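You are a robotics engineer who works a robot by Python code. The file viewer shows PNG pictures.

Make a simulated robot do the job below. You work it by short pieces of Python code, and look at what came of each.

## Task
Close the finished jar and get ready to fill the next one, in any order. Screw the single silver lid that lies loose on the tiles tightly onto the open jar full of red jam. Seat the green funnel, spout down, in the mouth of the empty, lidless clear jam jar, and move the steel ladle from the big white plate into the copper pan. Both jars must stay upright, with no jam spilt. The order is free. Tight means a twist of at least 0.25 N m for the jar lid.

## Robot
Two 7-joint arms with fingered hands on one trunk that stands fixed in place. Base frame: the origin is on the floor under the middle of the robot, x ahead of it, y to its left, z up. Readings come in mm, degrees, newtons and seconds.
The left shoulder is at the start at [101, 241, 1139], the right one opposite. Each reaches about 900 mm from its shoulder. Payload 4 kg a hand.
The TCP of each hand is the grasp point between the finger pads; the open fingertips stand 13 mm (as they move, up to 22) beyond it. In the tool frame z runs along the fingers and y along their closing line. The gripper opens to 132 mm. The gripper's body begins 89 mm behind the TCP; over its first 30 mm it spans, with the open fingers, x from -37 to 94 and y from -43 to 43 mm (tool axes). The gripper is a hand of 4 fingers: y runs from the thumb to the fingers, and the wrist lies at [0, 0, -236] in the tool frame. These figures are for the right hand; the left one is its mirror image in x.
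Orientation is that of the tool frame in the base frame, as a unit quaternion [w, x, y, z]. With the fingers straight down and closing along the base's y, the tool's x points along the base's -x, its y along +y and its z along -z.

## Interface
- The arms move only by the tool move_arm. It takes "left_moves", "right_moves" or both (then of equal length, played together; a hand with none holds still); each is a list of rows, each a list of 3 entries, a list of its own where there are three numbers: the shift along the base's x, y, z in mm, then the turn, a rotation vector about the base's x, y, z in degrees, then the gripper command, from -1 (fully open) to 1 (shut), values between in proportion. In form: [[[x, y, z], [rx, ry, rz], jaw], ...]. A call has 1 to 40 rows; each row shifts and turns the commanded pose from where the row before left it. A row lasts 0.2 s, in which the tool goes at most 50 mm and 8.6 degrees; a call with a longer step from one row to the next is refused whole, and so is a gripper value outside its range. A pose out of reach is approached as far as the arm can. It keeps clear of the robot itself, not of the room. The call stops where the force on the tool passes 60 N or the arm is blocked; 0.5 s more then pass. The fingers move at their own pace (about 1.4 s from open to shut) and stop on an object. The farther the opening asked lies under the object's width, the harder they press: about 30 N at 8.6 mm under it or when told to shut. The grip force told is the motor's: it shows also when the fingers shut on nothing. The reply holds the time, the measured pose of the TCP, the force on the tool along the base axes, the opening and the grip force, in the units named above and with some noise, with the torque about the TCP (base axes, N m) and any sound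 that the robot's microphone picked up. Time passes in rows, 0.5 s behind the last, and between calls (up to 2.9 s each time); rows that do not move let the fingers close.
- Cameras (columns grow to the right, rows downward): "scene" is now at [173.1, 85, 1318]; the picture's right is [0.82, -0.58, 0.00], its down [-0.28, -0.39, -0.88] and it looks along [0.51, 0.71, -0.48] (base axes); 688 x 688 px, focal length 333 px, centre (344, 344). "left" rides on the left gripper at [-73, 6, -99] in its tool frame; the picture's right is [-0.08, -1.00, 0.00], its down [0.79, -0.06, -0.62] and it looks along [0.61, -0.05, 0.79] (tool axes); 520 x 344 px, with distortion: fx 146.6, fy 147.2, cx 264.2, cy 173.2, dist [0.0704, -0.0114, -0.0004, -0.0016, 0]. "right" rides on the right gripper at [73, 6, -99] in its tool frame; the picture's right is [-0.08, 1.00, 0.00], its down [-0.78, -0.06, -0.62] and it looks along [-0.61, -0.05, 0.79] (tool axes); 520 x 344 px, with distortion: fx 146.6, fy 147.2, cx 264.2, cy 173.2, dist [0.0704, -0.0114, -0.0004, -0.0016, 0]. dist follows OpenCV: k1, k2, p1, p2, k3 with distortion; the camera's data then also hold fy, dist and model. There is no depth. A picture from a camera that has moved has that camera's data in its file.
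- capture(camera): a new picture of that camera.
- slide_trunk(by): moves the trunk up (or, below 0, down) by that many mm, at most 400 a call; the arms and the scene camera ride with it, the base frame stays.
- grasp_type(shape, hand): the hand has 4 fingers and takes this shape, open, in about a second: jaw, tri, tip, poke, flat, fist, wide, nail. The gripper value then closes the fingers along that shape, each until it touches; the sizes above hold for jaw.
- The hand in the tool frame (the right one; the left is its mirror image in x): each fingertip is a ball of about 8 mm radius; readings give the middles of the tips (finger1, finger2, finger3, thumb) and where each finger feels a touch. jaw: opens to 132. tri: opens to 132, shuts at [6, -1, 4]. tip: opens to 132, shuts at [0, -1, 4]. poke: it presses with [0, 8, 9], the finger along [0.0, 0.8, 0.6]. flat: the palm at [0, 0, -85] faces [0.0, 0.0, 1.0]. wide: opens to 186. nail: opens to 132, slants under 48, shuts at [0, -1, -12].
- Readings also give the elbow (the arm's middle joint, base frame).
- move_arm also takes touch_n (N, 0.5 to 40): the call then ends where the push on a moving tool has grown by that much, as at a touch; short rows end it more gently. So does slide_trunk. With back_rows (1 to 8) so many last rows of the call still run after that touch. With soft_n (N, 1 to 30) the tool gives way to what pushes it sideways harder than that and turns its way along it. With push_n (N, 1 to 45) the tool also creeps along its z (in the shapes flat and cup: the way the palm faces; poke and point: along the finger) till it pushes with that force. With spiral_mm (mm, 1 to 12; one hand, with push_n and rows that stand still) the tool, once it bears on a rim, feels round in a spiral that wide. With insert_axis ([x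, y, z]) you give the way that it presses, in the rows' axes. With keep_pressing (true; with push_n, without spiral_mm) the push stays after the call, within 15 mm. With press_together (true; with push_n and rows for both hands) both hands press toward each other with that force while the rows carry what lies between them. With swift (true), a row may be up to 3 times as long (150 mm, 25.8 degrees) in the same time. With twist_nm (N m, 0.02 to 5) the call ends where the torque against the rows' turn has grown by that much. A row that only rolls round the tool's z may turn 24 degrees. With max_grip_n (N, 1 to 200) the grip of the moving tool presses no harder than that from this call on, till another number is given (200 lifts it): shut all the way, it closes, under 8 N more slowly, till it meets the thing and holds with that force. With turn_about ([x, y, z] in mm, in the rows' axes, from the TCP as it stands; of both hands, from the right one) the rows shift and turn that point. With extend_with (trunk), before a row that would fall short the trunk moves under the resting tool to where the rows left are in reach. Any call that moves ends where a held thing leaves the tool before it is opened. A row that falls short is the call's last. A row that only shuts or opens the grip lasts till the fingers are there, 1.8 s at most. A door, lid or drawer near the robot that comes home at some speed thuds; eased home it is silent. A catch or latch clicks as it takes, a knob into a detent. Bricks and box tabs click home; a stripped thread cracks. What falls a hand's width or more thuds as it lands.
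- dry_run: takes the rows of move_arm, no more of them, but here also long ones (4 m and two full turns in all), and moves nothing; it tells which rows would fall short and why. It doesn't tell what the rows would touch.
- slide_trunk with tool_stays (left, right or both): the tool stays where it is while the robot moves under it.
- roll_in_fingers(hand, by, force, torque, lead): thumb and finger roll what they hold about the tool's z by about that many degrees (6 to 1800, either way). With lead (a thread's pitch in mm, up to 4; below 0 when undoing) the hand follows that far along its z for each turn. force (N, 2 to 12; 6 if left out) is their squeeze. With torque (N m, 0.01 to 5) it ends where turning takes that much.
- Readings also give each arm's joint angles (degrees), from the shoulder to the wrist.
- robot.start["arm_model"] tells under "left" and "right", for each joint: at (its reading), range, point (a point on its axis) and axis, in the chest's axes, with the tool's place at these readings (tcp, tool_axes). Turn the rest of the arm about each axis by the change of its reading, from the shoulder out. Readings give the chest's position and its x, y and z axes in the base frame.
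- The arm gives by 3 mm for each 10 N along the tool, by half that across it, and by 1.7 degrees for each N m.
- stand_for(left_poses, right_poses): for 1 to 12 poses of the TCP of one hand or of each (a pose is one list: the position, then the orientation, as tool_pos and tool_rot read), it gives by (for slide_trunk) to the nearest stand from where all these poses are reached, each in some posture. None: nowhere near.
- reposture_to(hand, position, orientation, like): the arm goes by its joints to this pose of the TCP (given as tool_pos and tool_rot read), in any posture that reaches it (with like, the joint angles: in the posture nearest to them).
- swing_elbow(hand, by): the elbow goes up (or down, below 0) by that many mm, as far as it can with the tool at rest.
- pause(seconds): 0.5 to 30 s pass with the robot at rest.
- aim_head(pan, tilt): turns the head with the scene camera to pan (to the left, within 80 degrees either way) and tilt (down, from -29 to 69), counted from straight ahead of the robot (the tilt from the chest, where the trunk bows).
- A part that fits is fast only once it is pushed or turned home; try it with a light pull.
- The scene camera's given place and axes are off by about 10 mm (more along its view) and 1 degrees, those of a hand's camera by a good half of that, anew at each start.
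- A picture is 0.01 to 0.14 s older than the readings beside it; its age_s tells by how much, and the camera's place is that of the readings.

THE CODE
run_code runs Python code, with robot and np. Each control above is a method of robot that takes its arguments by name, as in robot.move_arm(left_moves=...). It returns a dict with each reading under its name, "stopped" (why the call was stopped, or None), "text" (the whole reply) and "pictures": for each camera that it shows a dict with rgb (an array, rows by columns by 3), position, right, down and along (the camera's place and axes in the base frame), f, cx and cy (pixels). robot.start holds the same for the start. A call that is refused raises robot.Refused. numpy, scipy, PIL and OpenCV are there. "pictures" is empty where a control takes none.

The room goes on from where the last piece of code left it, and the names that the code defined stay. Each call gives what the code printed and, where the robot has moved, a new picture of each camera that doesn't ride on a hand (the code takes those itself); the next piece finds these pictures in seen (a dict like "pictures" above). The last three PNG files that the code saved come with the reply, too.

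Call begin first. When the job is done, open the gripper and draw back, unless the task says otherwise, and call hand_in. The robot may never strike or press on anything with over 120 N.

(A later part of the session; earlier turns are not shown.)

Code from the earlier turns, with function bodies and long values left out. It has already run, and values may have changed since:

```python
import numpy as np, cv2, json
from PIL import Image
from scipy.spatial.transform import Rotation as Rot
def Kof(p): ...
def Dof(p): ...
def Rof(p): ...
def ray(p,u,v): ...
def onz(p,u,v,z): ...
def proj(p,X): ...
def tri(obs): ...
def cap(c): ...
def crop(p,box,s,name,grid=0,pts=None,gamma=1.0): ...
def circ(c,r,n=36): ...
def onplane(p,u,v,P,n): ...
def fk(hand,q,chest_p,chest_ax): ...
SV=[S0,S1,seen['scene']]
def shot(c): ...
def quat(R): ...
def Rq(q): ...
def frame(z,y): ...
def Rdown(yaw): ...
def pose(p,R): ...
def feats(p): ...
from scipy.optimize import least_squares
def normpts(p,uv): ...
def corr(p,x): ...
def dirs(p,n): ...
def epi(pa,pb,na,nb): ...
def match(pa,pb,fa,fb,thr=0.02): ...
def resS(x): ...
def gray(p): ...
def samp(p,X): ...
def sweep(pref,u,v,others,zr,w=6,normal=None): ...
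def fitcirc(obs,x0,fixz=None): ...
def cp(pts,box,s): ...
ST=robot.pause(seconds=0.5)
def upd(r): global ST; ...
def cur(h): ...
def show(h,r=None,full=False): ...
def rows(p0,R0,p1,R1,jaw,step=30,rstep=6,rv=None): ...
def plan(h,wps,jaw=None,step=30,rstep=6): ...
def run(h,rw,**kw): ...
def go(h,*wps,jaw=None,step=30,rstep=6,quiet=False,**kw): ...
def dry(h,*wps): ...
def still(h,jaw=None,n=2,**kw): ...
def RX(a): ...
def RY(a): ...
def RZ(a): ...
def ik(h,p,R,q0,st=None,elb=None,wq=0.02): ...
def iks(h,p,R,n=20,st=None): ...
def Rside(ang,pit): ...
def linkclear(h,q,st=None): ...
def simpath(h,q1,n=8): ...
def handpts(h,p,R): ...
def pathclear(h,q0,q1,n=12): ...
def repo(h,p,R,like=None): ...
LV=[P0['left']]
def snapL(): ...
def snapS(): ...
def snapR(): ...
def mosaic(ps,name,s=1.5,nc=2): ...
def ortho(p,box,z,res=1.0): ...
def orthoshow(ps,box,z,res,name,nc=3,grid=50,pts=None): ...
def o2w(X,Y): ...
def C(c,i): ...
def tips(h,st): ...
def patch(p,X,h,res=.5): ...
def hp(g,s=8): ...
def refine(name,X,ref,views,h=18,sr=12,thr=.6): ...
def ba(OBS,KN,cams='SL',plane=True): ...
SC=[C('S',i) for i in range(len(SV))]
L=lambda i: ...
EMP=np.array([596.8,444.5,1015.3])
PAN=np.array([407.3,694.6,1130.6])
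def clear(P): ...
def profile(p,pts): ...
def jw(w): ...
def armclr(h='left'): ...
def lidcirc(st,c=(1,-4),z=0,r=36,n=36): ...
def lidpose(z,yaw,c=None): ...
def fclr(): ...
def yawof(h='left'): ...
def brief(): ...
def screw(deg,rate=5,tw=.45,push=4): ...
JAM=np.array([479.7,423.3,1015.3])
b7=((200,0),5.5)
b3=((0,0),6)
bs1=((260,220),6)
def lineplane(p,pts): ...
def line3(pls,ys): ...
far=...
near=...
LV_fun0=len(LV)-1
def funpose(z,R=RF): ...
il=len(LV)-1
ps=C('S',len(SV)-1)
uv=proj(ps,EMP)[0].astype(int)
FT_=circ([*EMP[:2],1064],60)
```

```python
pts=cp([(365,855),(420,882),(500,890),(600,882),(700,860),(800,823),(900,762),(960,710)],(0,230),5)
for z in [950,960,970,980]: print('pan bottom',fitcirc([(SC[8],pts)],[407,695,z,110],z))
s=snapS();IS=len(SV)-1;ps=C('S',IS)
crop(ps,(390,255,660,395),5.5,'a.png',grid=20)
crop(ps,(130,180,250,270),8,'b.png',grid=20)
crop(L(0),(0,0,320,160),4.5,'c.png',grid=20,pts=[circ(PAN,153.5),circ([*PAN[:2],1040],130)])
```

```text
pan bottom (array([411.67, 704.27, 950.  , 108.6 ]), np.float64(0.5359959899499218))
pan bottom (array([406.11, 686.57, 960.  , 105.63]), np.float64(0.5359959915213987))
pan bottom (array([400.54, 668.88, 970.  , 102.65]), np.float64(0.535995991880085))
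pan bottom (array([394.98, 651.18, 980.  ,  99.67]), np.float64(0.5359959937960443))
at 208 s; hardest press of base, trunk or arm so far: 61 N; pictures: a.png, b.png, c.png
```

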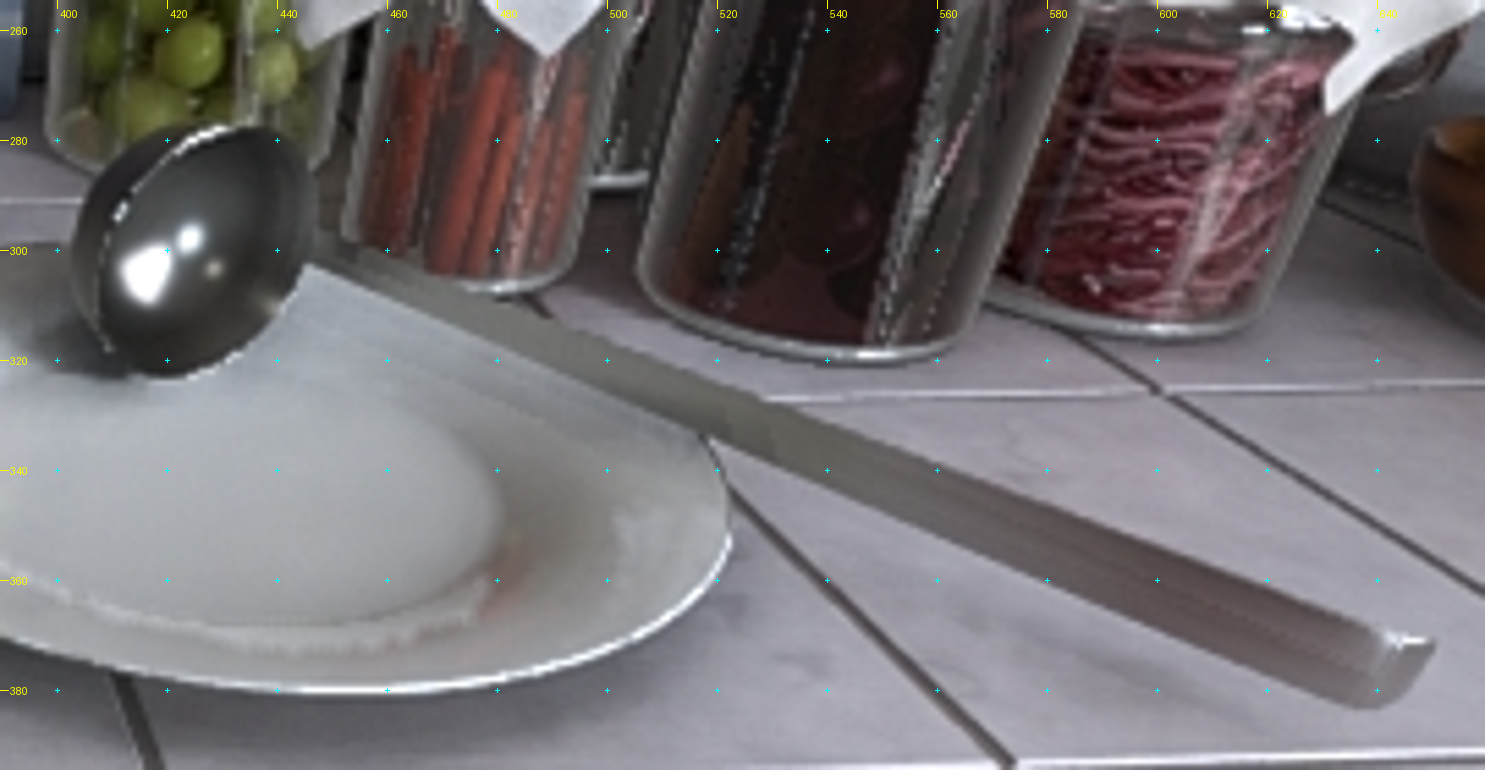

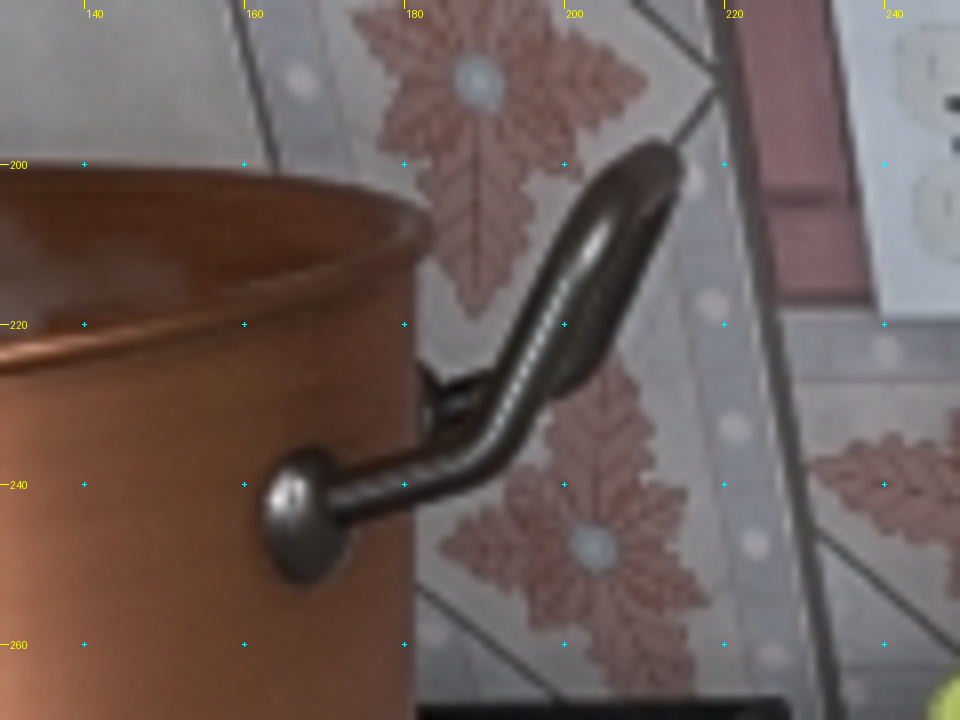

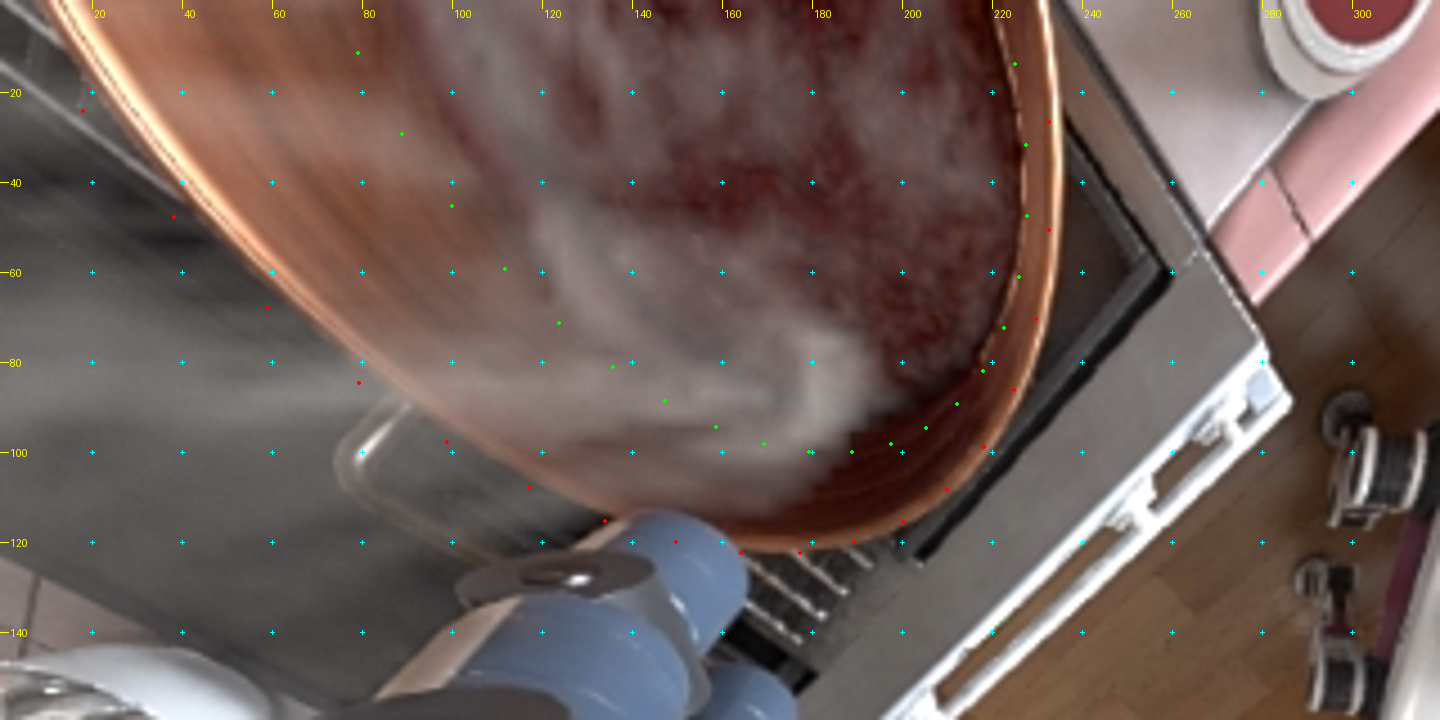

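```python
def circ3(c,nrm,r,n=360):
    nrm=nrm/np.linalg.norm(nrm);a=np.cross(nrm,[0,0,1.]);a/=np.linalg.norm(a);b=np.cross(nrm,a);t=np.linspace(0,2*np.pi,n,endpoint=False)
    return c+r*(np.outer(np.cos(t),a)+np.outer(np.sin(t),b))
bI=((390,255),5.5)
obs=[(ps,cp([(225,127),(180,145),(125,205),(100,280),(110,345),(165,380),(230,357),(285,305),(313,240),(305,165),(270,133)],*bI)),
(L(7),cp([(197,965),(210,910),(270,885),(335,908),(380,955),(225,1020),(290,1062),(350,1058)],*b7)),
(L(LV_fun0),cp([(797,830),(810,740),(830,915),(880,947),(935,905),(965,820),(968,760)],(110,50),4.5)),
(L(3),cp([(263,680),(320,640),(420,630),(560,648),(340,745),(480,782),(600,795)],*b3))]
def f(x):
    out=[]
    for p,pts in obs:
        q=proj(p,circ3(x[:3],np.array([x[3],-1,x[4]]),x[5],720))
        for uv in pts:
            d=np.linalg.norm(q-uv,axis=1);k=d.argmin();t=q[(k+1)%720]-q[k-1];t/=np.linalg.norm(t);out.append(t[0]*(uv[1]-q[k,1])-t[1]*(uv[0]-q[k,0]))
    return np.array(out)
s=least_squares(f,[832,350,968,-.3,.2,42],diff_step=1e-5);print(s.x,np.abs(s.fun).max());BW=s.x
far.append(lineplane(ps,cp([(400,262),(760,400),(1100,522),(1360,620)],*bI)));near.append(lineplane(ps,cp([(350,285),(700,435),(1050,580),(1340,702)],*bI)))
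print(line3(far,[20,60,100,140,200,300]));print(line3(near,[20,60,100,140,200,300]))
print('end',tri([(ps,*cp([(1372,665)],*bI)[0]),(SC[1],*cp([(1372,482)],*bs1)[0])]))
TOP=line3(far,[20,330])[:,:3];BOT=line3(near,[20,330])[:,:3];AX=(TOP+BOT)/2
dL=AX[1]-AX[0];dL/=np.linalg.norm(dL);print('axis',AX,dL)
def ladleR(tilt,lean=0):
    # tool x along the handle (toward bowl), z down tilted toward +x by tilt, leaned toward the bowl by lean
    x=dL.copy();z=np.array([0,0,-1.]);z-=x*(z@x);z/=np.linalg.norm(z);y=np.cross(z,x)
    return np.stack([x,y,z],1)@RX(-tilt)@RY(lean)
for tl in [10,14,18,22,26]:
    R=ladleR(tl);g=AX[0]+dL*85;p=g-R[:,2]*2
    print(tl,R[:,2],R[:,1]);print('   ',robot.dry_run(left_moves=plan('left',[((720,180,1100),ladleR(20)),(p-R[:,2]*50,R),(p,R)],None,300,45))['text'].split('\n')[0][:250])
```

```text
[832.9  344.6  966.45  -0.4   -0.03  44.76] 1.5986764239028801
[[834.31  20.   956.18   0.9    0.99   0.77   0.9 ]
 [839.39  60.   957.7    0.76   0.81   0.72   0.82]
 [844.47 100.   959.23   0.61   0.64   0.67   0.73]
 [849.54 140.   960.76   0.46   0.47   0.62   0.65]
 [857.16 200.   963.05   0.25   0.21   0.55   0.53]
 [869.85 300.   966.87   0.12   0.22   0.42   0.33]]
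[[832.63  20.   935.49   0.66   0.81   0.02   0.15]
 [837.58  60.   938.17   0.52   0.65   0.05   0.1 ]
 [842.53 100.   940.85   0.39   0.49   0.07   0.04]
 [847.48 140.   943.53   0.25   0.33   0.09   0.01]
 [854.9  200.   947.55   0.05   0.08   0.13   0.1 ]
 [867.28 300.   954.26   0.28   0.32   0.18   0.23]]
end (array([834.78,  25.93, 947.48]), [0.4, 0.4])
axis [[833.47  20.   945.83]
 [872.33 330.   962.14]] [0.12 0.99 0.05]
10 [ 0.18  0.03 -0.98] [ 0.98 -0.13  0.17]
    left hand would fall short: row 3 (row 3: the arm is stretched; short by 7.0 mm and 0.0 degrees; another posture of the arm reaches the last pose; with extend_with the robot looks for a place from which the rows are in reach)
14 [ 0.25  0.02 -0.97] [ 0.96 -0.13  0.24]
    every row is in reach
18 [ 0.31  0.01 -0.95] [ 0.94 -0.13  0.31]
    every row is in reach
22 [ 0.38  0.   -0.93] [ 0.92 -0.13  0.37]
    every row is in reach
26 [ 0.44 -0.01 -0.9 ] [ 0.89 -0.13  0.44]
    every row is in reach
at 208 s; hardest press of base, trunk or arm so far: 61 N; pictures: scene
```

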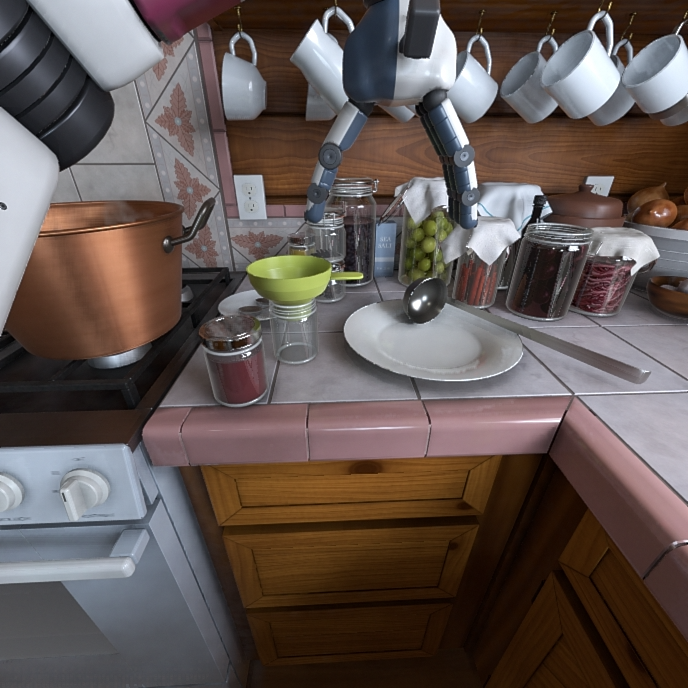

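```python
RLd=ladleR(15);G=AX[0]+dL*112;PG=G-RLd[:,2]*2.5;print(G,PG)
def obsclr():
    P,R=fk('left',ST['left_joint angles'],ST['chest position'],ST['chest axes'])
    pts=np.array([P[a]+(P[b]-P[a])*t for a,b in [(1,3),(3,5)] for t in np.linspace(0,1,12)])
    def cyl(c,r,zt): return round(float(np.hypot(np.maximum(0,np.hypot(*(pts[:,:2]-c[:2]).T)-r),np.maximum(0,pts[:,2]-zt)).min()))
    print('   axis to pan',cyl(PAN,157,1133),'funnel',cyl(EMP,62,1065),'jam',cyl(JAM,36,1018),'cab',round(min(clear(x)[1] for x in pts)),'elbow',P[3].round(0),'wrist',P[5].round(0))
r=go('left',((680,220,1110),Rot.from_rotvec(Rot.from_matrix(ladleR(20)@cur('left')[1].T).as_rotvec()*.6).as_matrix()@cur('left')[1]),jaw=jw(50),step=20);obsclr()
r=go('left',((770,160,1060),ladleR(22)),step=20);obsclr()
r=go('left',(PG-RLd[:,2]*50,RLd),step=12);obsclr()
snapL();snapS();snapR()
hl=np.array([TOP[0]+(TOP[1]-TOP[0])*t for t in np.linspace(0,1,16)]);hb=np.array([BOT[0]+(BOT[1]-BOT[0])*t for t in np.linspace(0,1,16)])
crop(L(len(LV)-1),(150,0,380,260),4.5,'a.png',grid=20,pts=[hl,hb,tips('left',ST)])
```

```text
[847.38 130.98 951.67] [846.72 130.93 954.08]
left pos [681.9, 219.6, 1109.2] z [ 0.21 -0.03 -0.98] y [ 0.89 -0.42  0.2 ] F [0.1, -0.9, 0.4] T [-0.01, 0.0, 0.0] w 54.3 gf 5.7 | stop: None
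   q [163.8, 34.1, 70.9, 77.7, -62.4, -95.1, 16.0] elbow [390.9, 410.4, 1243.1]
   left joints allow a turn about the tool's z of [190.0, -160.0]
   hardest press of base, trunk or arm so far 61 N
   stops so far 1
   axis to pan 168 funnel 224 jam 207 cab 280 elbow [ 392.  409. 1240.] wrist [ 633.  226. 1340.]
left pos [770.0, 159.7, 1061.5] z [ 0.38  0.01 -0.93] y [ 0.92 -0.13  0.38] F [0.3, 0.3, 1.2] T [-0.03, -0.01, 0.01] w 50.5 gf 0.1 | stop: None
   q [156.1, 24.3, 70.1, 72.2, -73.2, -81.8, 36.7] elbow [438.3, 355.9, 1223.3]
   left joints allow a turn about the tool's z of [210.0, -140.0]
   hardest press of base, trunk or arm so far 61 N
   stops so far 1
   axis to pan 203 funnel 196 jam 190 cab 316 elbow [ 438.  356. 1221.] wrist [ 679.  158. 1279.]
left pos [834.0, 129.9, 1001.3] z [ 0.26  0.01 -0.96] y [ 0.96 -0.13  0.26] F [0.4, -0.4, -0.2] T [0.01, 0.02, -0.01] w 50.5 gf 0.2 | stop: None
   q [143.4, 8.4, 70.3, 41.1, -70.5, -85.5, 22.6] elbow [491.4, 263.7, 1169.7]
   left joints allow a turn about the tool's z of [190.0, -150.0]
   hardest press of base, trunk or arm so far 61 N
   stops so far 1
   axis to pan 279 funnel 180 jam 183 cab 304 elbow [ 490.  264. 1168.] wrist [ 772.  129. 1228.]
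at 214 s; hardest press of base, trunk or arm so far: 61 N; pictures: scene, a.png
```

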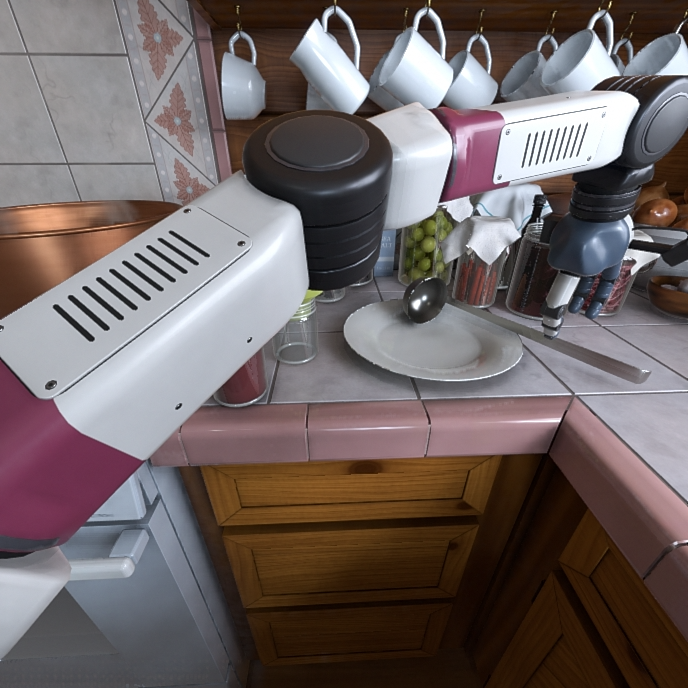

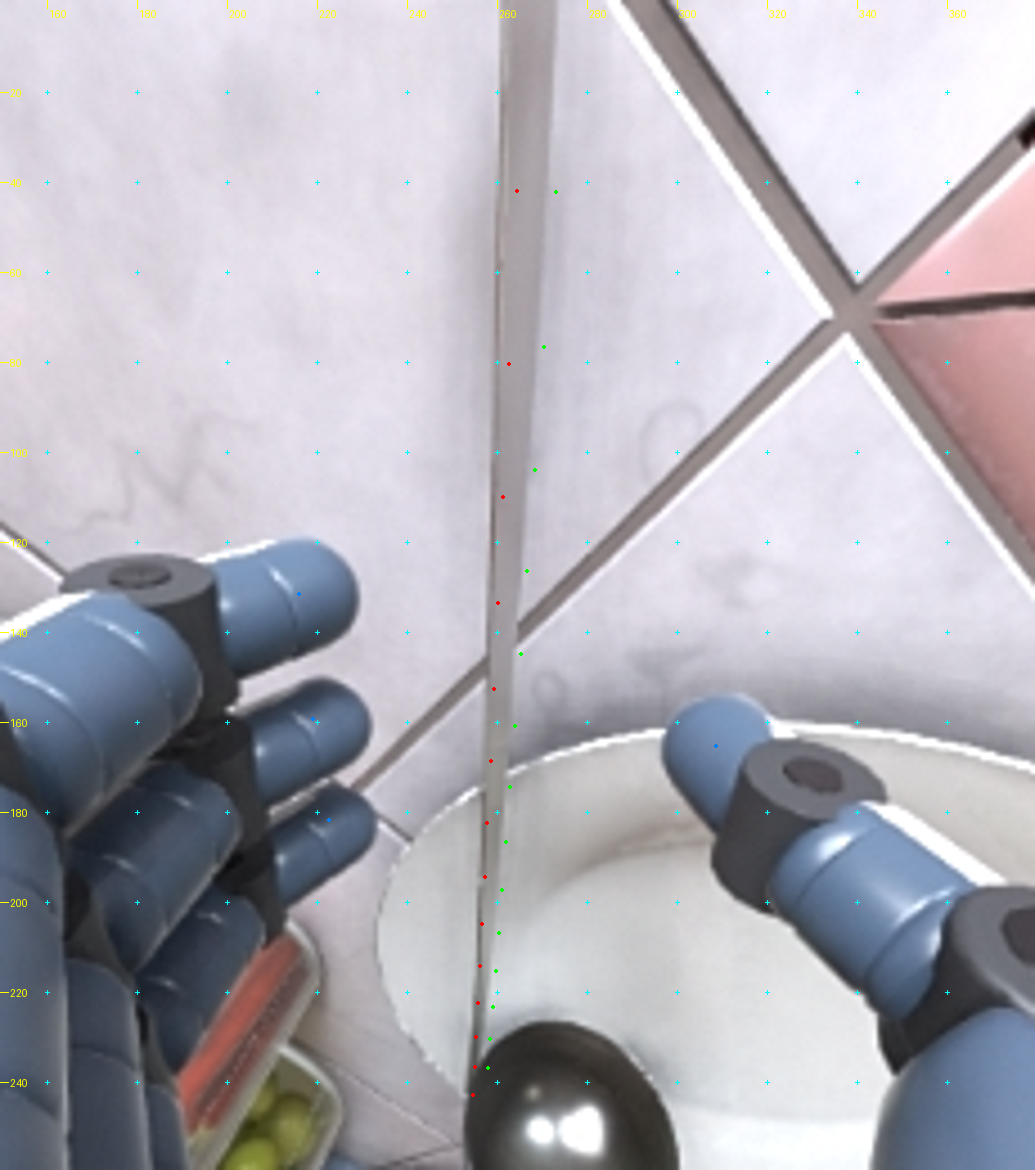

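```python
PG2=PG+RLd[:,1]*2.0
still('left',jw(36),1)
r=go('left',(PG2-RLd[:,2]*18,RLd),step=8,touch_n=3);obsclr()
r=go('left',(PG2,RLd),step=4,touch_n=2.5);obsclr()
snapL();snapS();snapR();show('left',full=True);print(tips('left',ST),PG2)
F0=[];T0=[]
for j in range(4):
    upd(robot.pause(seconds=.5));F0.append(ST['left_mean force']);T0.append(ST['left_torque'])
print(np.mean(F0,0),np.mean(T0,0))
crop(L(len(LV)-1),(170,60,370,280),5,'a.png',grid=20,pts=[hl,hb,tips('left',ST)])
crop(C('S',len(SV)-1),(490,280,660,400),8,'b.png',grid=20,pts=[hl,hb,tips('left',ST)])
```

```text
left pos [843.3, 129.6, 971.8] z [ 0.26  0.02 -0.97] y [ 0.96 -0.14  0.26] F [0.1, 0.3, -0.8] T [-0.01, -0.02, 0.02] w 36.3 gf 0.1 | stop: None
   q [140.8, 7.3, 68.8, 39.5, -70.6, -83.3, 21.9] elbow [497.0, 255.2, 1153.0]
   left joints allow a turn about the tool's z of [190.0, -150.0]
   hardest press of base, trunk or arm so far 61 N
   stops so far 1
   axis to pan 284 funnel 174 jam 178 cab 318 elbow [ 496.  258. 1153.] wrist [ 782.  126. 1199.]
left pos [848.8, 131.9, 953.8] z [ 0.26  0.02 -0.96] y [ 0.96 -0.13  0.26] F [0.9, -0.3, 0.9] T [-0.01, -0.01, 0.01] w 36.3 gf 0.0 | stop: None
   q [139.4, 7.2, 67.7, 39.5, -70.9, -81.3, 22.4] elbow [499.3, 255.9, 1145.0]
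   left joints allow a turn about the tool's z of [190.0, -150.0]
   hardest press of base, trunk or arm so far 61 N
   stops so far 1
   axis to pan 284 funnel 169 jam 174 cab 328 elbow [ 499.  257. 1144.] wrist [ 787.  127. 1180.]
left pos [848.7, 131.7, 953.9] z [ 0.27  0.02 -0.96] y [ 0.96 -0.13  0.26] F [-0.2, 0.0, -0.1] T [0.0, 0.01, 0.01] w 36.3 gf 0.1 | stop: None
   q [139.4, 7.2, 67.7, 39.5, -70.9, -81.3, 22.4] elbow [499.3, 255.9, 1145.0]
   left_mean force [0.05, 0.02, -0.42]
   left_fingertips [[-22.9, 25.3, 5.6], [-0.3, 25.4, 4.4], [22.9, 25.9, 5.0], [-0.9, -28.1, 3.6]]
   hardest press of base, trunk or arm so far 61 N
   stops so far 1
[[871.7  105.87 953.82]
 [874.14 128.24 956.26]
 [877.51 151.19 957.11]
 [822.66 134.5  943.06]] [848.64 130.67 954.6 ]
[0.1  0.01 0.17] [ 0.01  0.   -0.  ]
at 221 s; hardest press of base, trunk or arm so far: 61 N; pictures: scene, a.png, b.png
```

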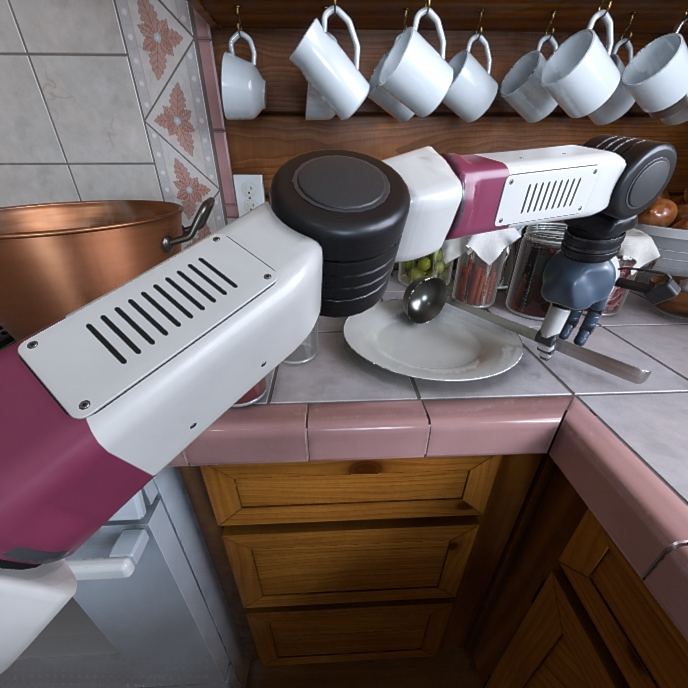

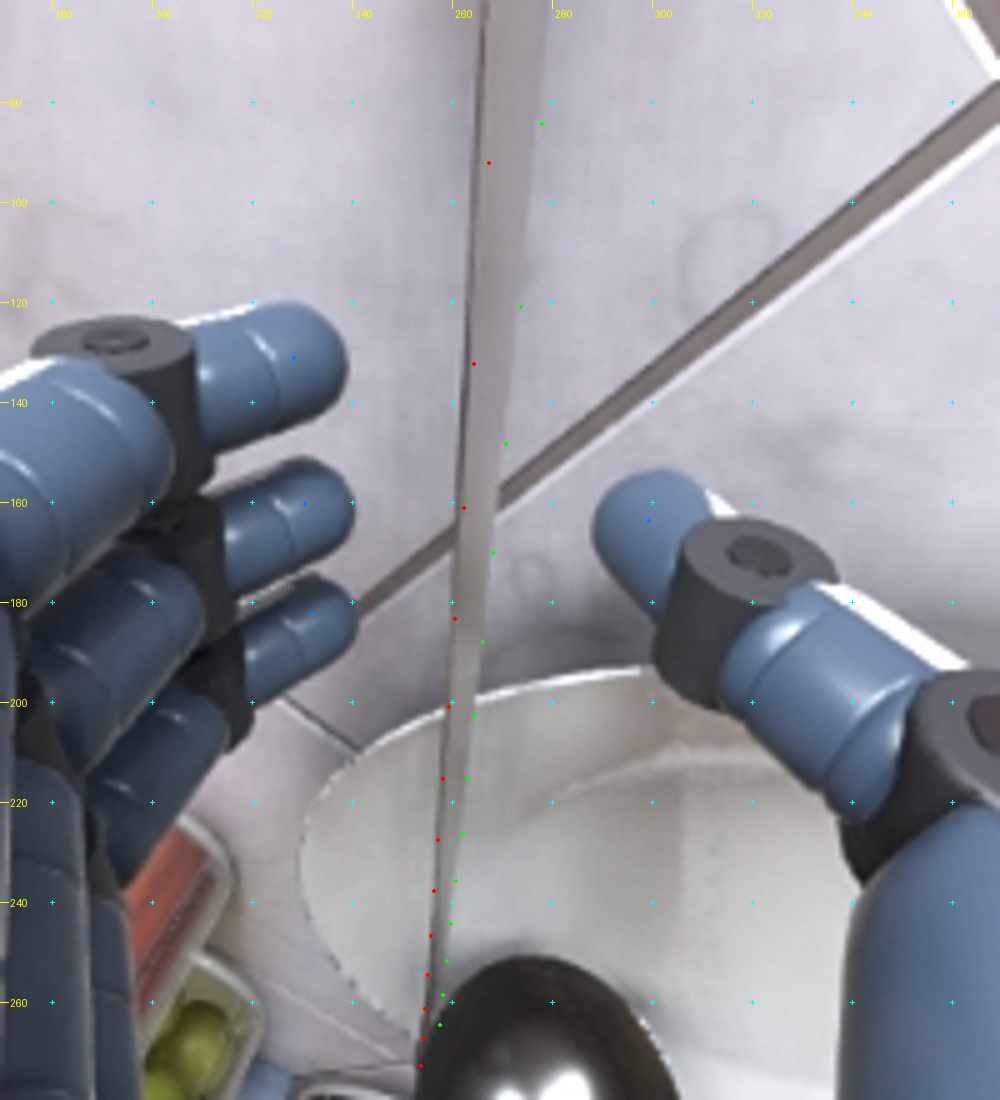

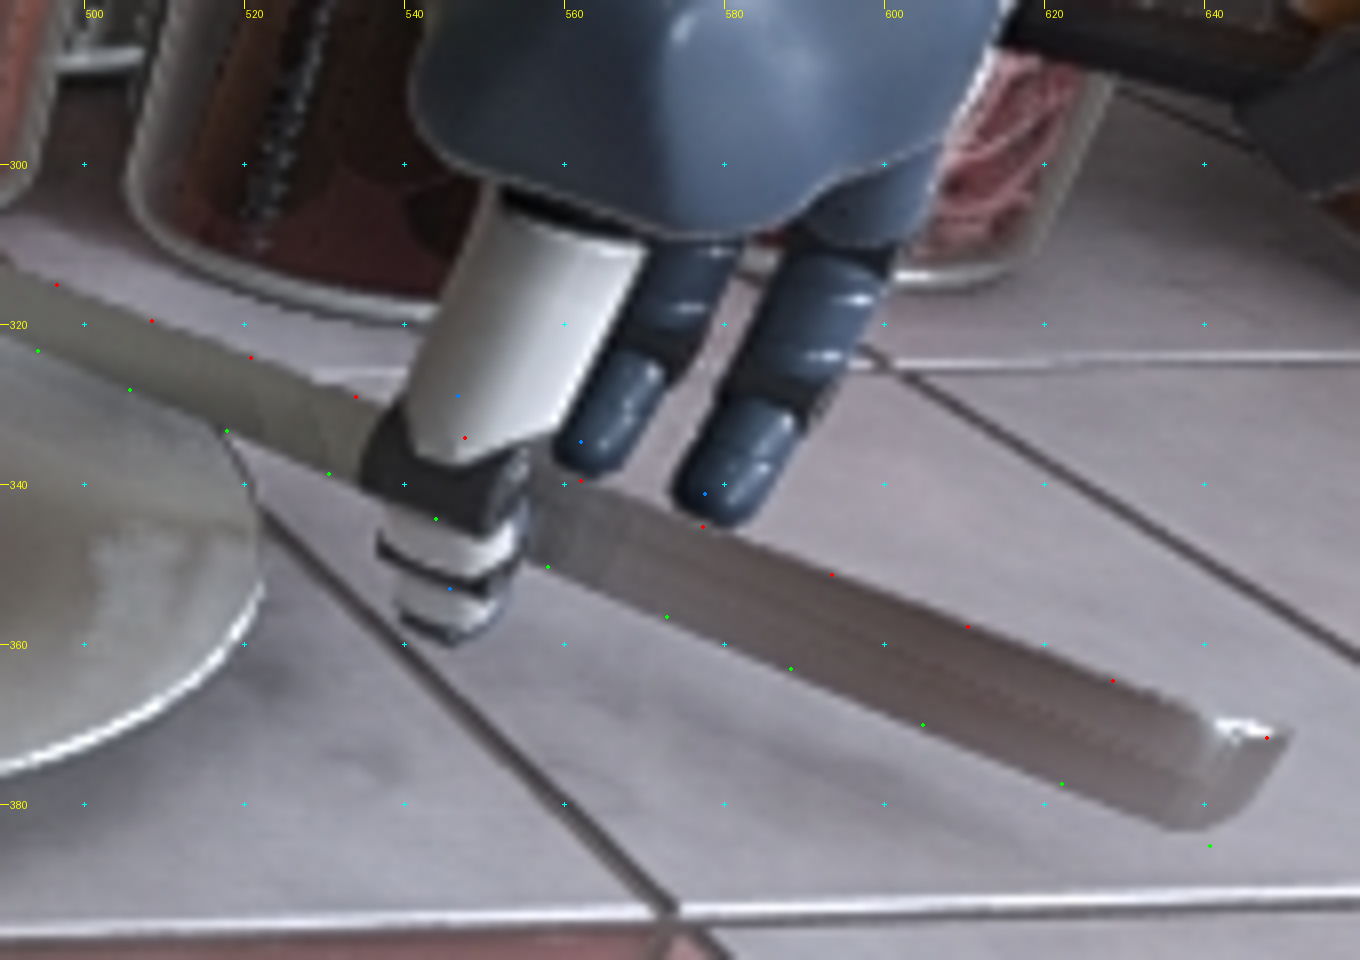

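```python
still('left',jw(12),1);show('left',full=True)
still('left',1.0,3,max_grip_n=6);upd(robot.pause(seconds=.7));show('left',full=True)
snapL();i1=len(LV)-1
still('left',1.0,3,max_grip_n=16);upd(robot.pause(seconds=.7));show('left',full=True)
snapL();snapS();snapR()
crop(L(len(LV)-1),(170,60,370,320),4,'a.png',grid=20,pts=[hl,hb,tips('left',ST)])
crop(C('S',len(SV)-1),(380,260,660,400),5,'b.png',grid=20,pts=[hl,hb,tips('left',ST)])
```

```text
left pos [848.7, 131.8, 953.9] z [ 0.27  0.02 -0.96] y [ 0.96 -0.13  0.26] F [0.1, -0.4, -0.1] T [-0.01, 0.0, 0.03] w 11.2 gf 0.1 | stop: None
   q [139.4, 7.2, 67.7, 39.5, -70.9, -81.3, 22.4] elbow [498.8, 255.0, 1144.5]
   left_mean force [-0.21, 0.09, 0.04]
   left_fingertips [[-22.6, 13.7, 5.1], [0.6, 14.4, 4.9], [22.9, 13.8, 5.7], [-0.1, -15.6, 4.0]]
   left joints allow a turn about the tool's z of [190.0, -150.0]
   hardest press of base, trunk or arm so far 61 N
   stops so far 1
left pos [848.7, 131.8, 953.8] z [ 0.26  0.02 -0.96] y [ 0.96 -0.13  0.26] F [-0.2, 1.2, 0.6] T [0.0, 0.0, 0.03] w 0.9 gf 6.0 | stop: None
   q [139.4, 7.2, 67.7, 39.4, -70.9, -81.3, 22.4] elbow [498.1, 255.5, 1142.2]
   left_mean force [-0.07, 0.1, 0.17]
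   left_fingertips [[-22.9, 8.1, 4.9], [0.3, 7.9, 4.9], [23.3, 7.7, 5.6], [0.2, -8.7, 3.1]]
   left_touch [[-22.9, 2.0, 3.4], [-0.1, 1.7, 2.1], [22.2, 1.8, 3.6], [0.3, -1.9, 6.2]]
   hardest press of base, trunk or arm so far 61 N
   stops so far 1
left pos [848.7, 131.8, 953.8] z [ 0.26  0.02 -0.96] y [ 0.96 -0.13  0.26] F [-0.3, 0.3, 0.1] T [0.01, 0.03, 0.03] w 0.9 gf 16.3 | stop: None
   q [139.4, 7.2, 67.7, 39.4, -70.9, -81.4, 22.4] elbow [498.1, 255.5, 1142.2]
   left_mean force [-0.03, 0.33, 0.18]
   left_fingertips [[-23.2, 7.1, 5.0], [-0.4, 6.9, 4.9], [23.6, 6.5, 4.7], [0.3, -7.9, 2.7]]
   left_touch [[-23.3, 1.6, 3.6], [0.1, 1.1, 2.9], [23.8, 1.3, 2.8], [-0.6, -2.6, 6.0]]
   hardest press of base, trunk or arm so far 61 N
   stops so far 1
at 227 s; hardest press of base, trunk or arm so far: 61 N; pictures: scene, a.png, b.png
```

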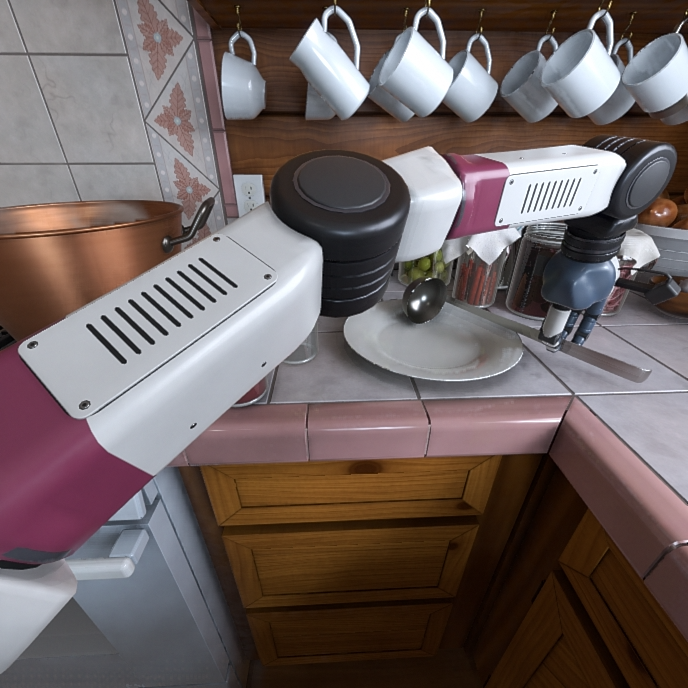

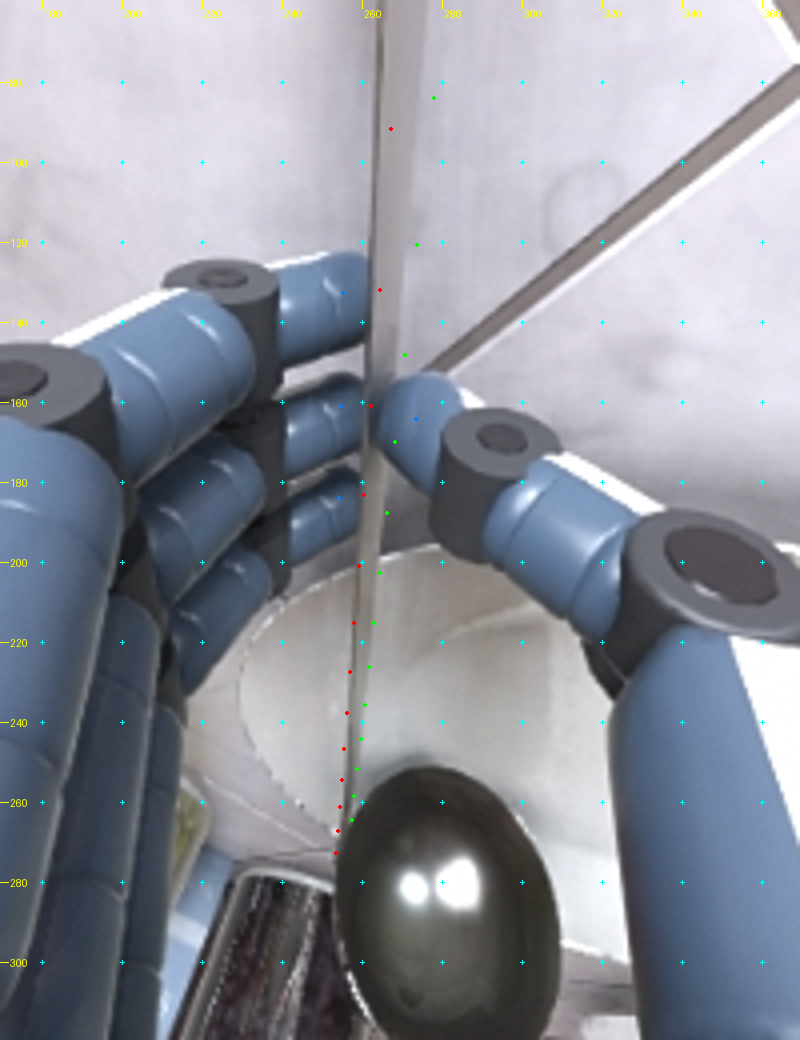

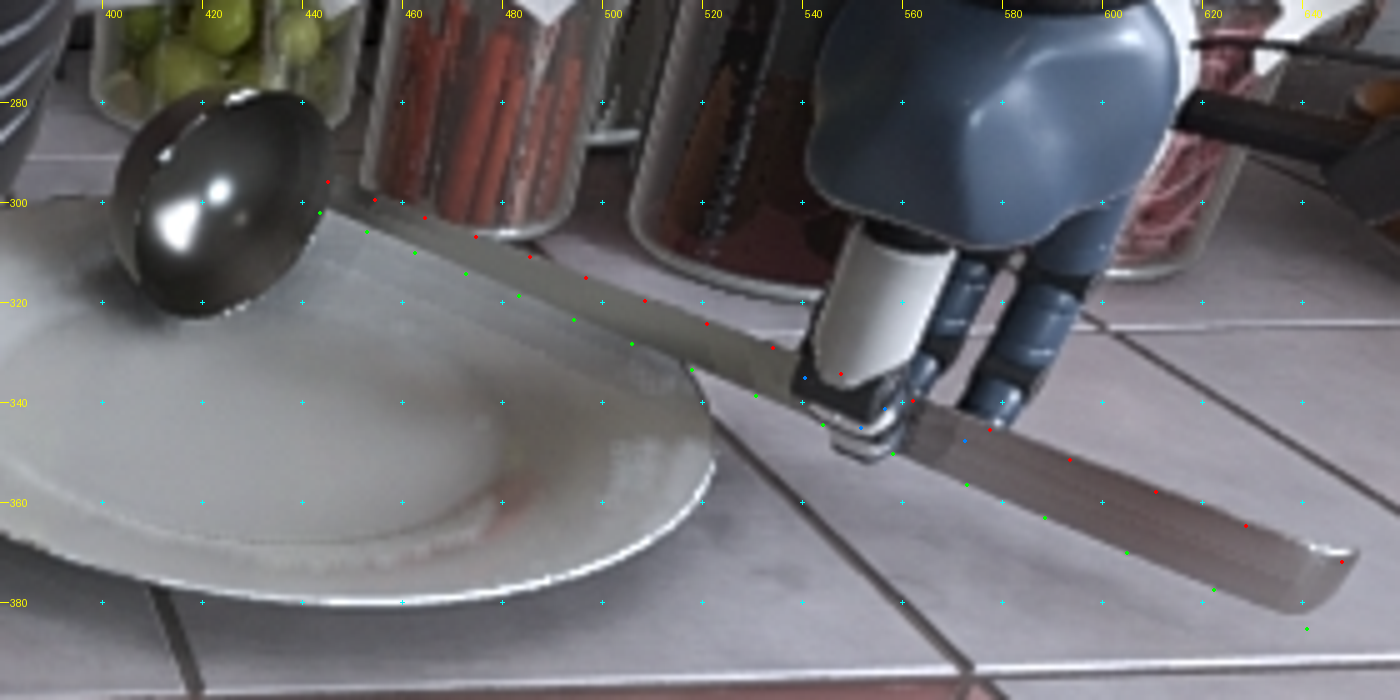

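```python
still('left',1.0,3,max_grip_n=30);upd(robot.pause(seconds=.5));show('left',full=True)
r=run('left',[[[-1.5,0,4],[0,0,0],1.0]]*6);show('left')
A=[]
for k in range(2):
    upd(robot.pause(seconds=1.5));print(ST['left_mean force'],ST['left_torque'],ST['left_touch'])
    snapL();snapS();A.append((len(LV)-1,len(SV)-1))
def side(ims,name):
    o=Image.new('RGB',(sum(i.size[0] for i in ims),max(i.size[1] for i in ims)));x=0
    for i in ims: o.paste(i,(x,0));x+=i.size[0]
    o.save(name)
side([crop(L(a),(190,60,350,344),3.5,'a.png',grid=20) for a,b in A],'a.png')
crop(C('S',len(SV)-1),(380,240,660,400),5,'b.png',grid=20,pts=[hl,hb,tips('left',ST)])
```

```text
left pos [848.7, 131.9, 953.8] z [ 0.26  0.02 -0.96] y [ 0.96 -0.13  0.26] F [-0.4, 0.3, 0.0] T [0.02, 0.04, 0.02] w 0.3 gf 30.1 | stop: None
   q [139.4, 7.2, 67.7, 39.4, -70.9, -81.4, 22.4] elbow [498.1, 255.5, 1142.2]
   left_mean force [0.35, 0.25, -0.15]
   left_fingertips [[-23.2, 7.1, 5.0], [-0.4, 6.9, 4.9], [23.2, 5.9, 4.9], [0.2, -7.4, 2.4]]
   left_touch [[-23.5, 1.4, 3.1], [0.2, 2.0, 3.2], [23.3, 0.7, 3.4], [0.1, -0.4, 4.4]]
   hardest press of base, trunk or arm so far 61 N
   stops so far 1
left pos [840.1, 132.7, 978.4] z [ 0.27  0.02 -0.96] y [ 0.96 -0.13  0.26] F [-0.4, -0.2, -2.3] T [-0.24, 0.0, 0.0] w 0.2 gf 30.7 | stop: None
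   q [140.8, 8.6, 71.1, 41.6, -73.0, -84.0, 23.7] elbow [492.6, 266.0, 1157.8]
   left_touch [[-23.3, 1.3, 2.9], [0.6, 1.2, 4.2], [23.9, 2.5, 4.6], [0.6, -1.3, 3.2]]
   left joints allow a turn about the tool's z of [190.0, -150.0]
   hardest press of base, trunk or arm so far 61 N
   stops so far 1
[-0.03, 0.19, -1.26] [-0.23, -0.03, -0.01] [[-22.2, 1.0, 3.0], [-0.4, 1.2, 4.4], [22.8, 1.6, 4.5], [0.8, -1.1, 3.3]]
[-0.1, 0.06, -1.38] [-0.22, -0.03, -0.03] [[-23.7, 0.2, 3.3], [-0.4, 1.2, 4.0], [22.9, 1.2, 3.8], [0.1, -1.7, 2.8]]
at 233 s; hardest press of base, trunk or arm so far: 61 N; pictures: scene, a.png, b.png
```

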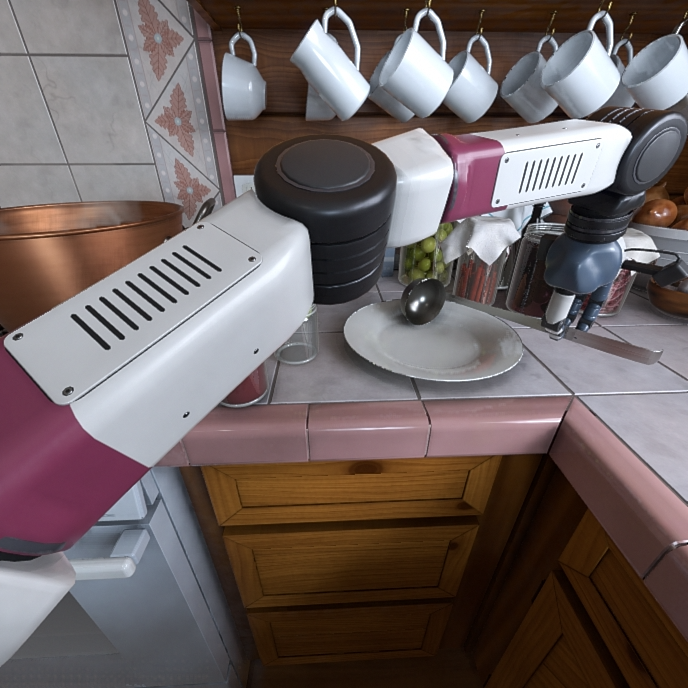

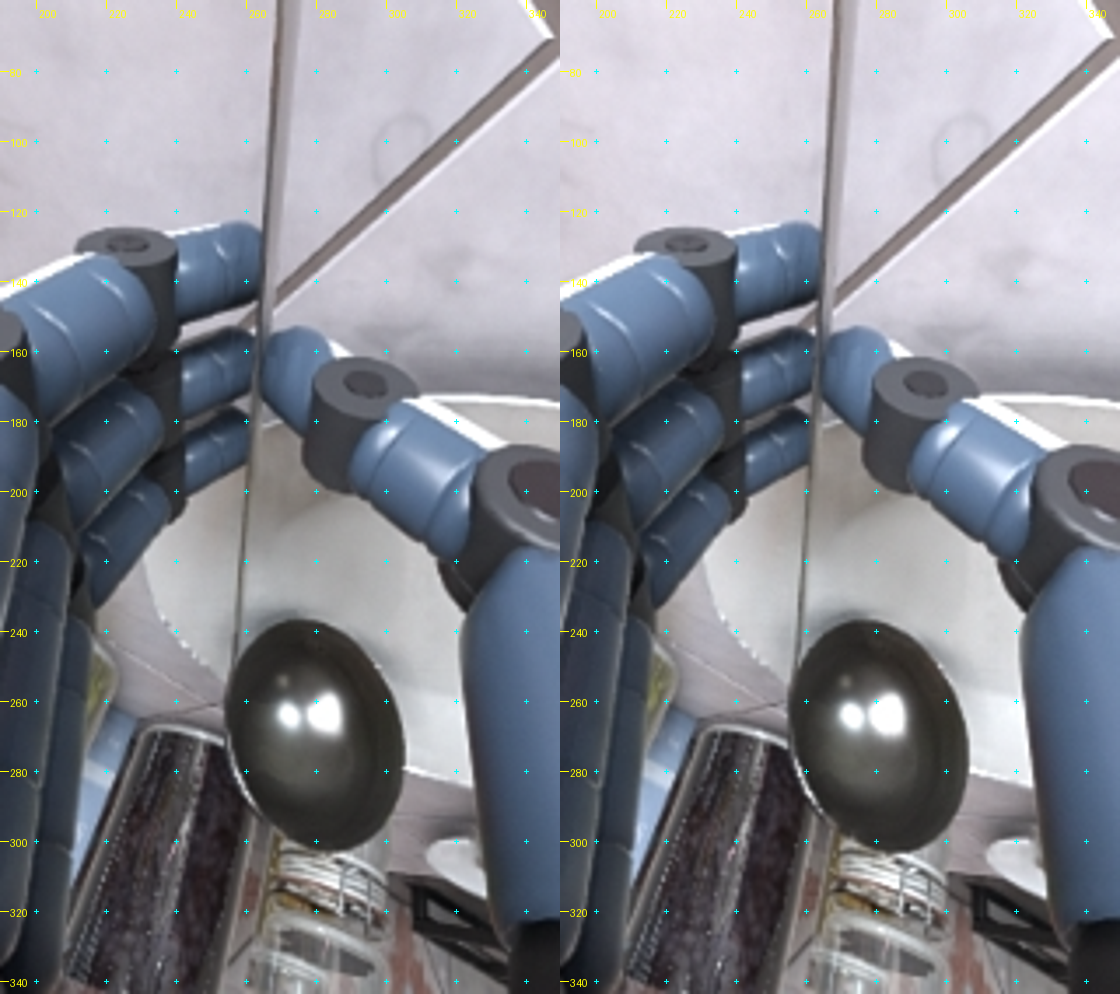

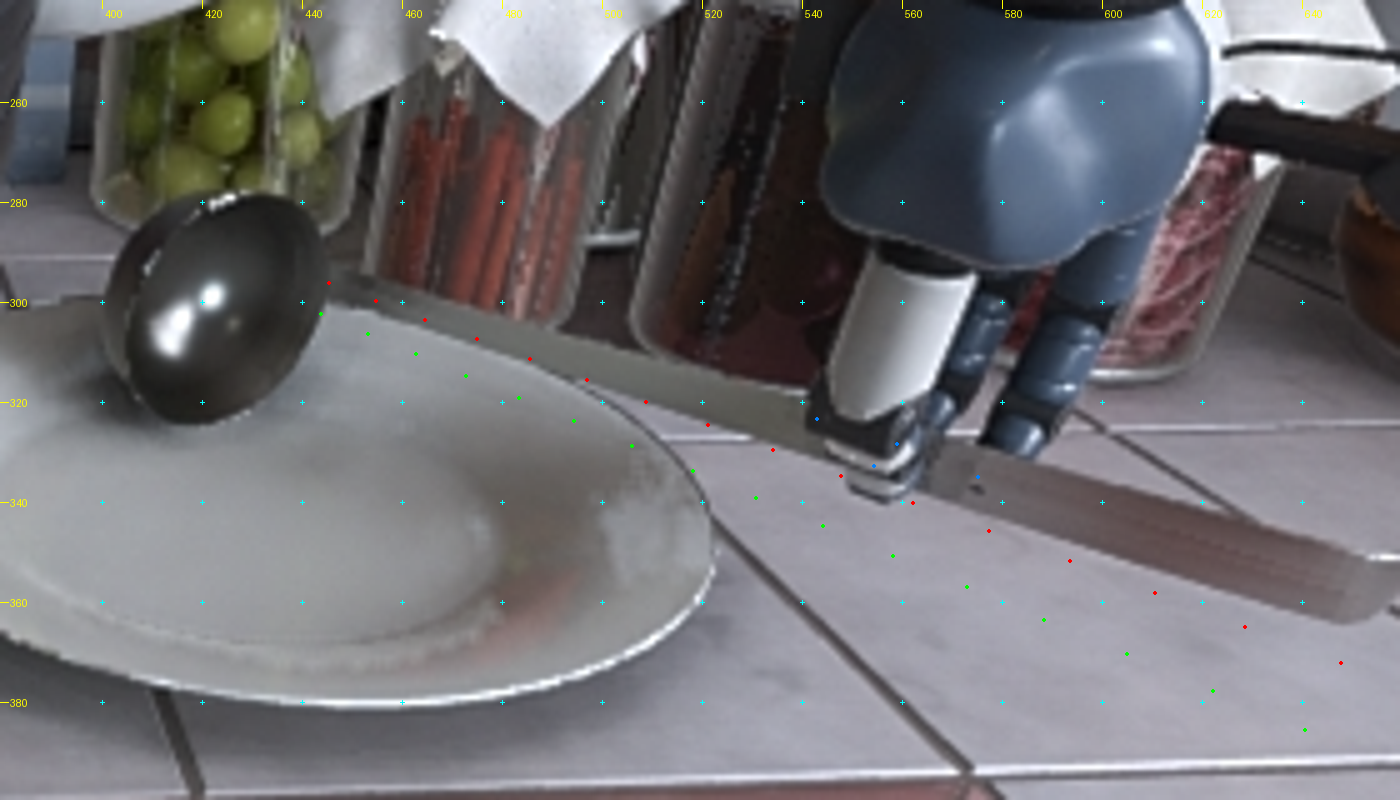

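```python
def bowlpix(p):
    return p
r=run('left',[[[-1,0,3],[0,0,0],1.0]]*4);show('left')
A=[A[-1]]
for k in range(2):
    upd(robot.pause(seconds=1.5));print(ST['left_mean force'],ST['left_torque'],ST['left_touch'])
    snapL();snapS();A.append((len(LV)-1,len(SV)-1))
side([crop(L(a),(210,60,330,344),3.5,'a.png',grid=20) for a,b in A],'a.png')
crop(C('S',len(SV)-1),(380,240,680,400),5,'b.png',grid=20,pts=[hl,hb,tips('left',ST)])
```

```text
left pos [835.3, 132.2, 991.4] z [ 0.26  0.02 -0.96] y [ 0.96 -0.13  0.26] F [-0.2, 0.0, -1.2] T [-0.27, 0.01, 0.02] w 0.5 gf 29.9 | stop: None
   q [142.0, 8.8, 71.0, 42.2, -72.5, -84.9, 23.9] elbow [491.2, 264.6, 1163.9]
   left_touch [[-22.2, 0.8, 2.8], [0.7, 1.2, 3.2], [22.7, 1.2, 3.6], [0.0, -1.5, 2.2]]
   left joints allow a turn about the tool's z of [190.0, -150.0]
   hardest press of base, trunk or arm so far 61 N
   stops so far 1
[0.0, 0.11, -1.67] [-0.27, -0.01, 0.01] [[-23.0, 1.3, 3.1], [0.3, 1.3, 3.9], [22.7, 0.9, 3.9], [0.6, -0.9, 3.1]]
[-0.01, -0.21, -1.58] [-0.25, 0.0, 0.0] [[-23.0, 1.6, 3.6], [0.1, 0.5, 4.0], [22.3, -0.1, 4.1], [0.7, -0.9, 2.4]]
at 239 s; hardest press of base, trunk or arm so far: 61 N; pictures: scene, a.png, b.png
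```

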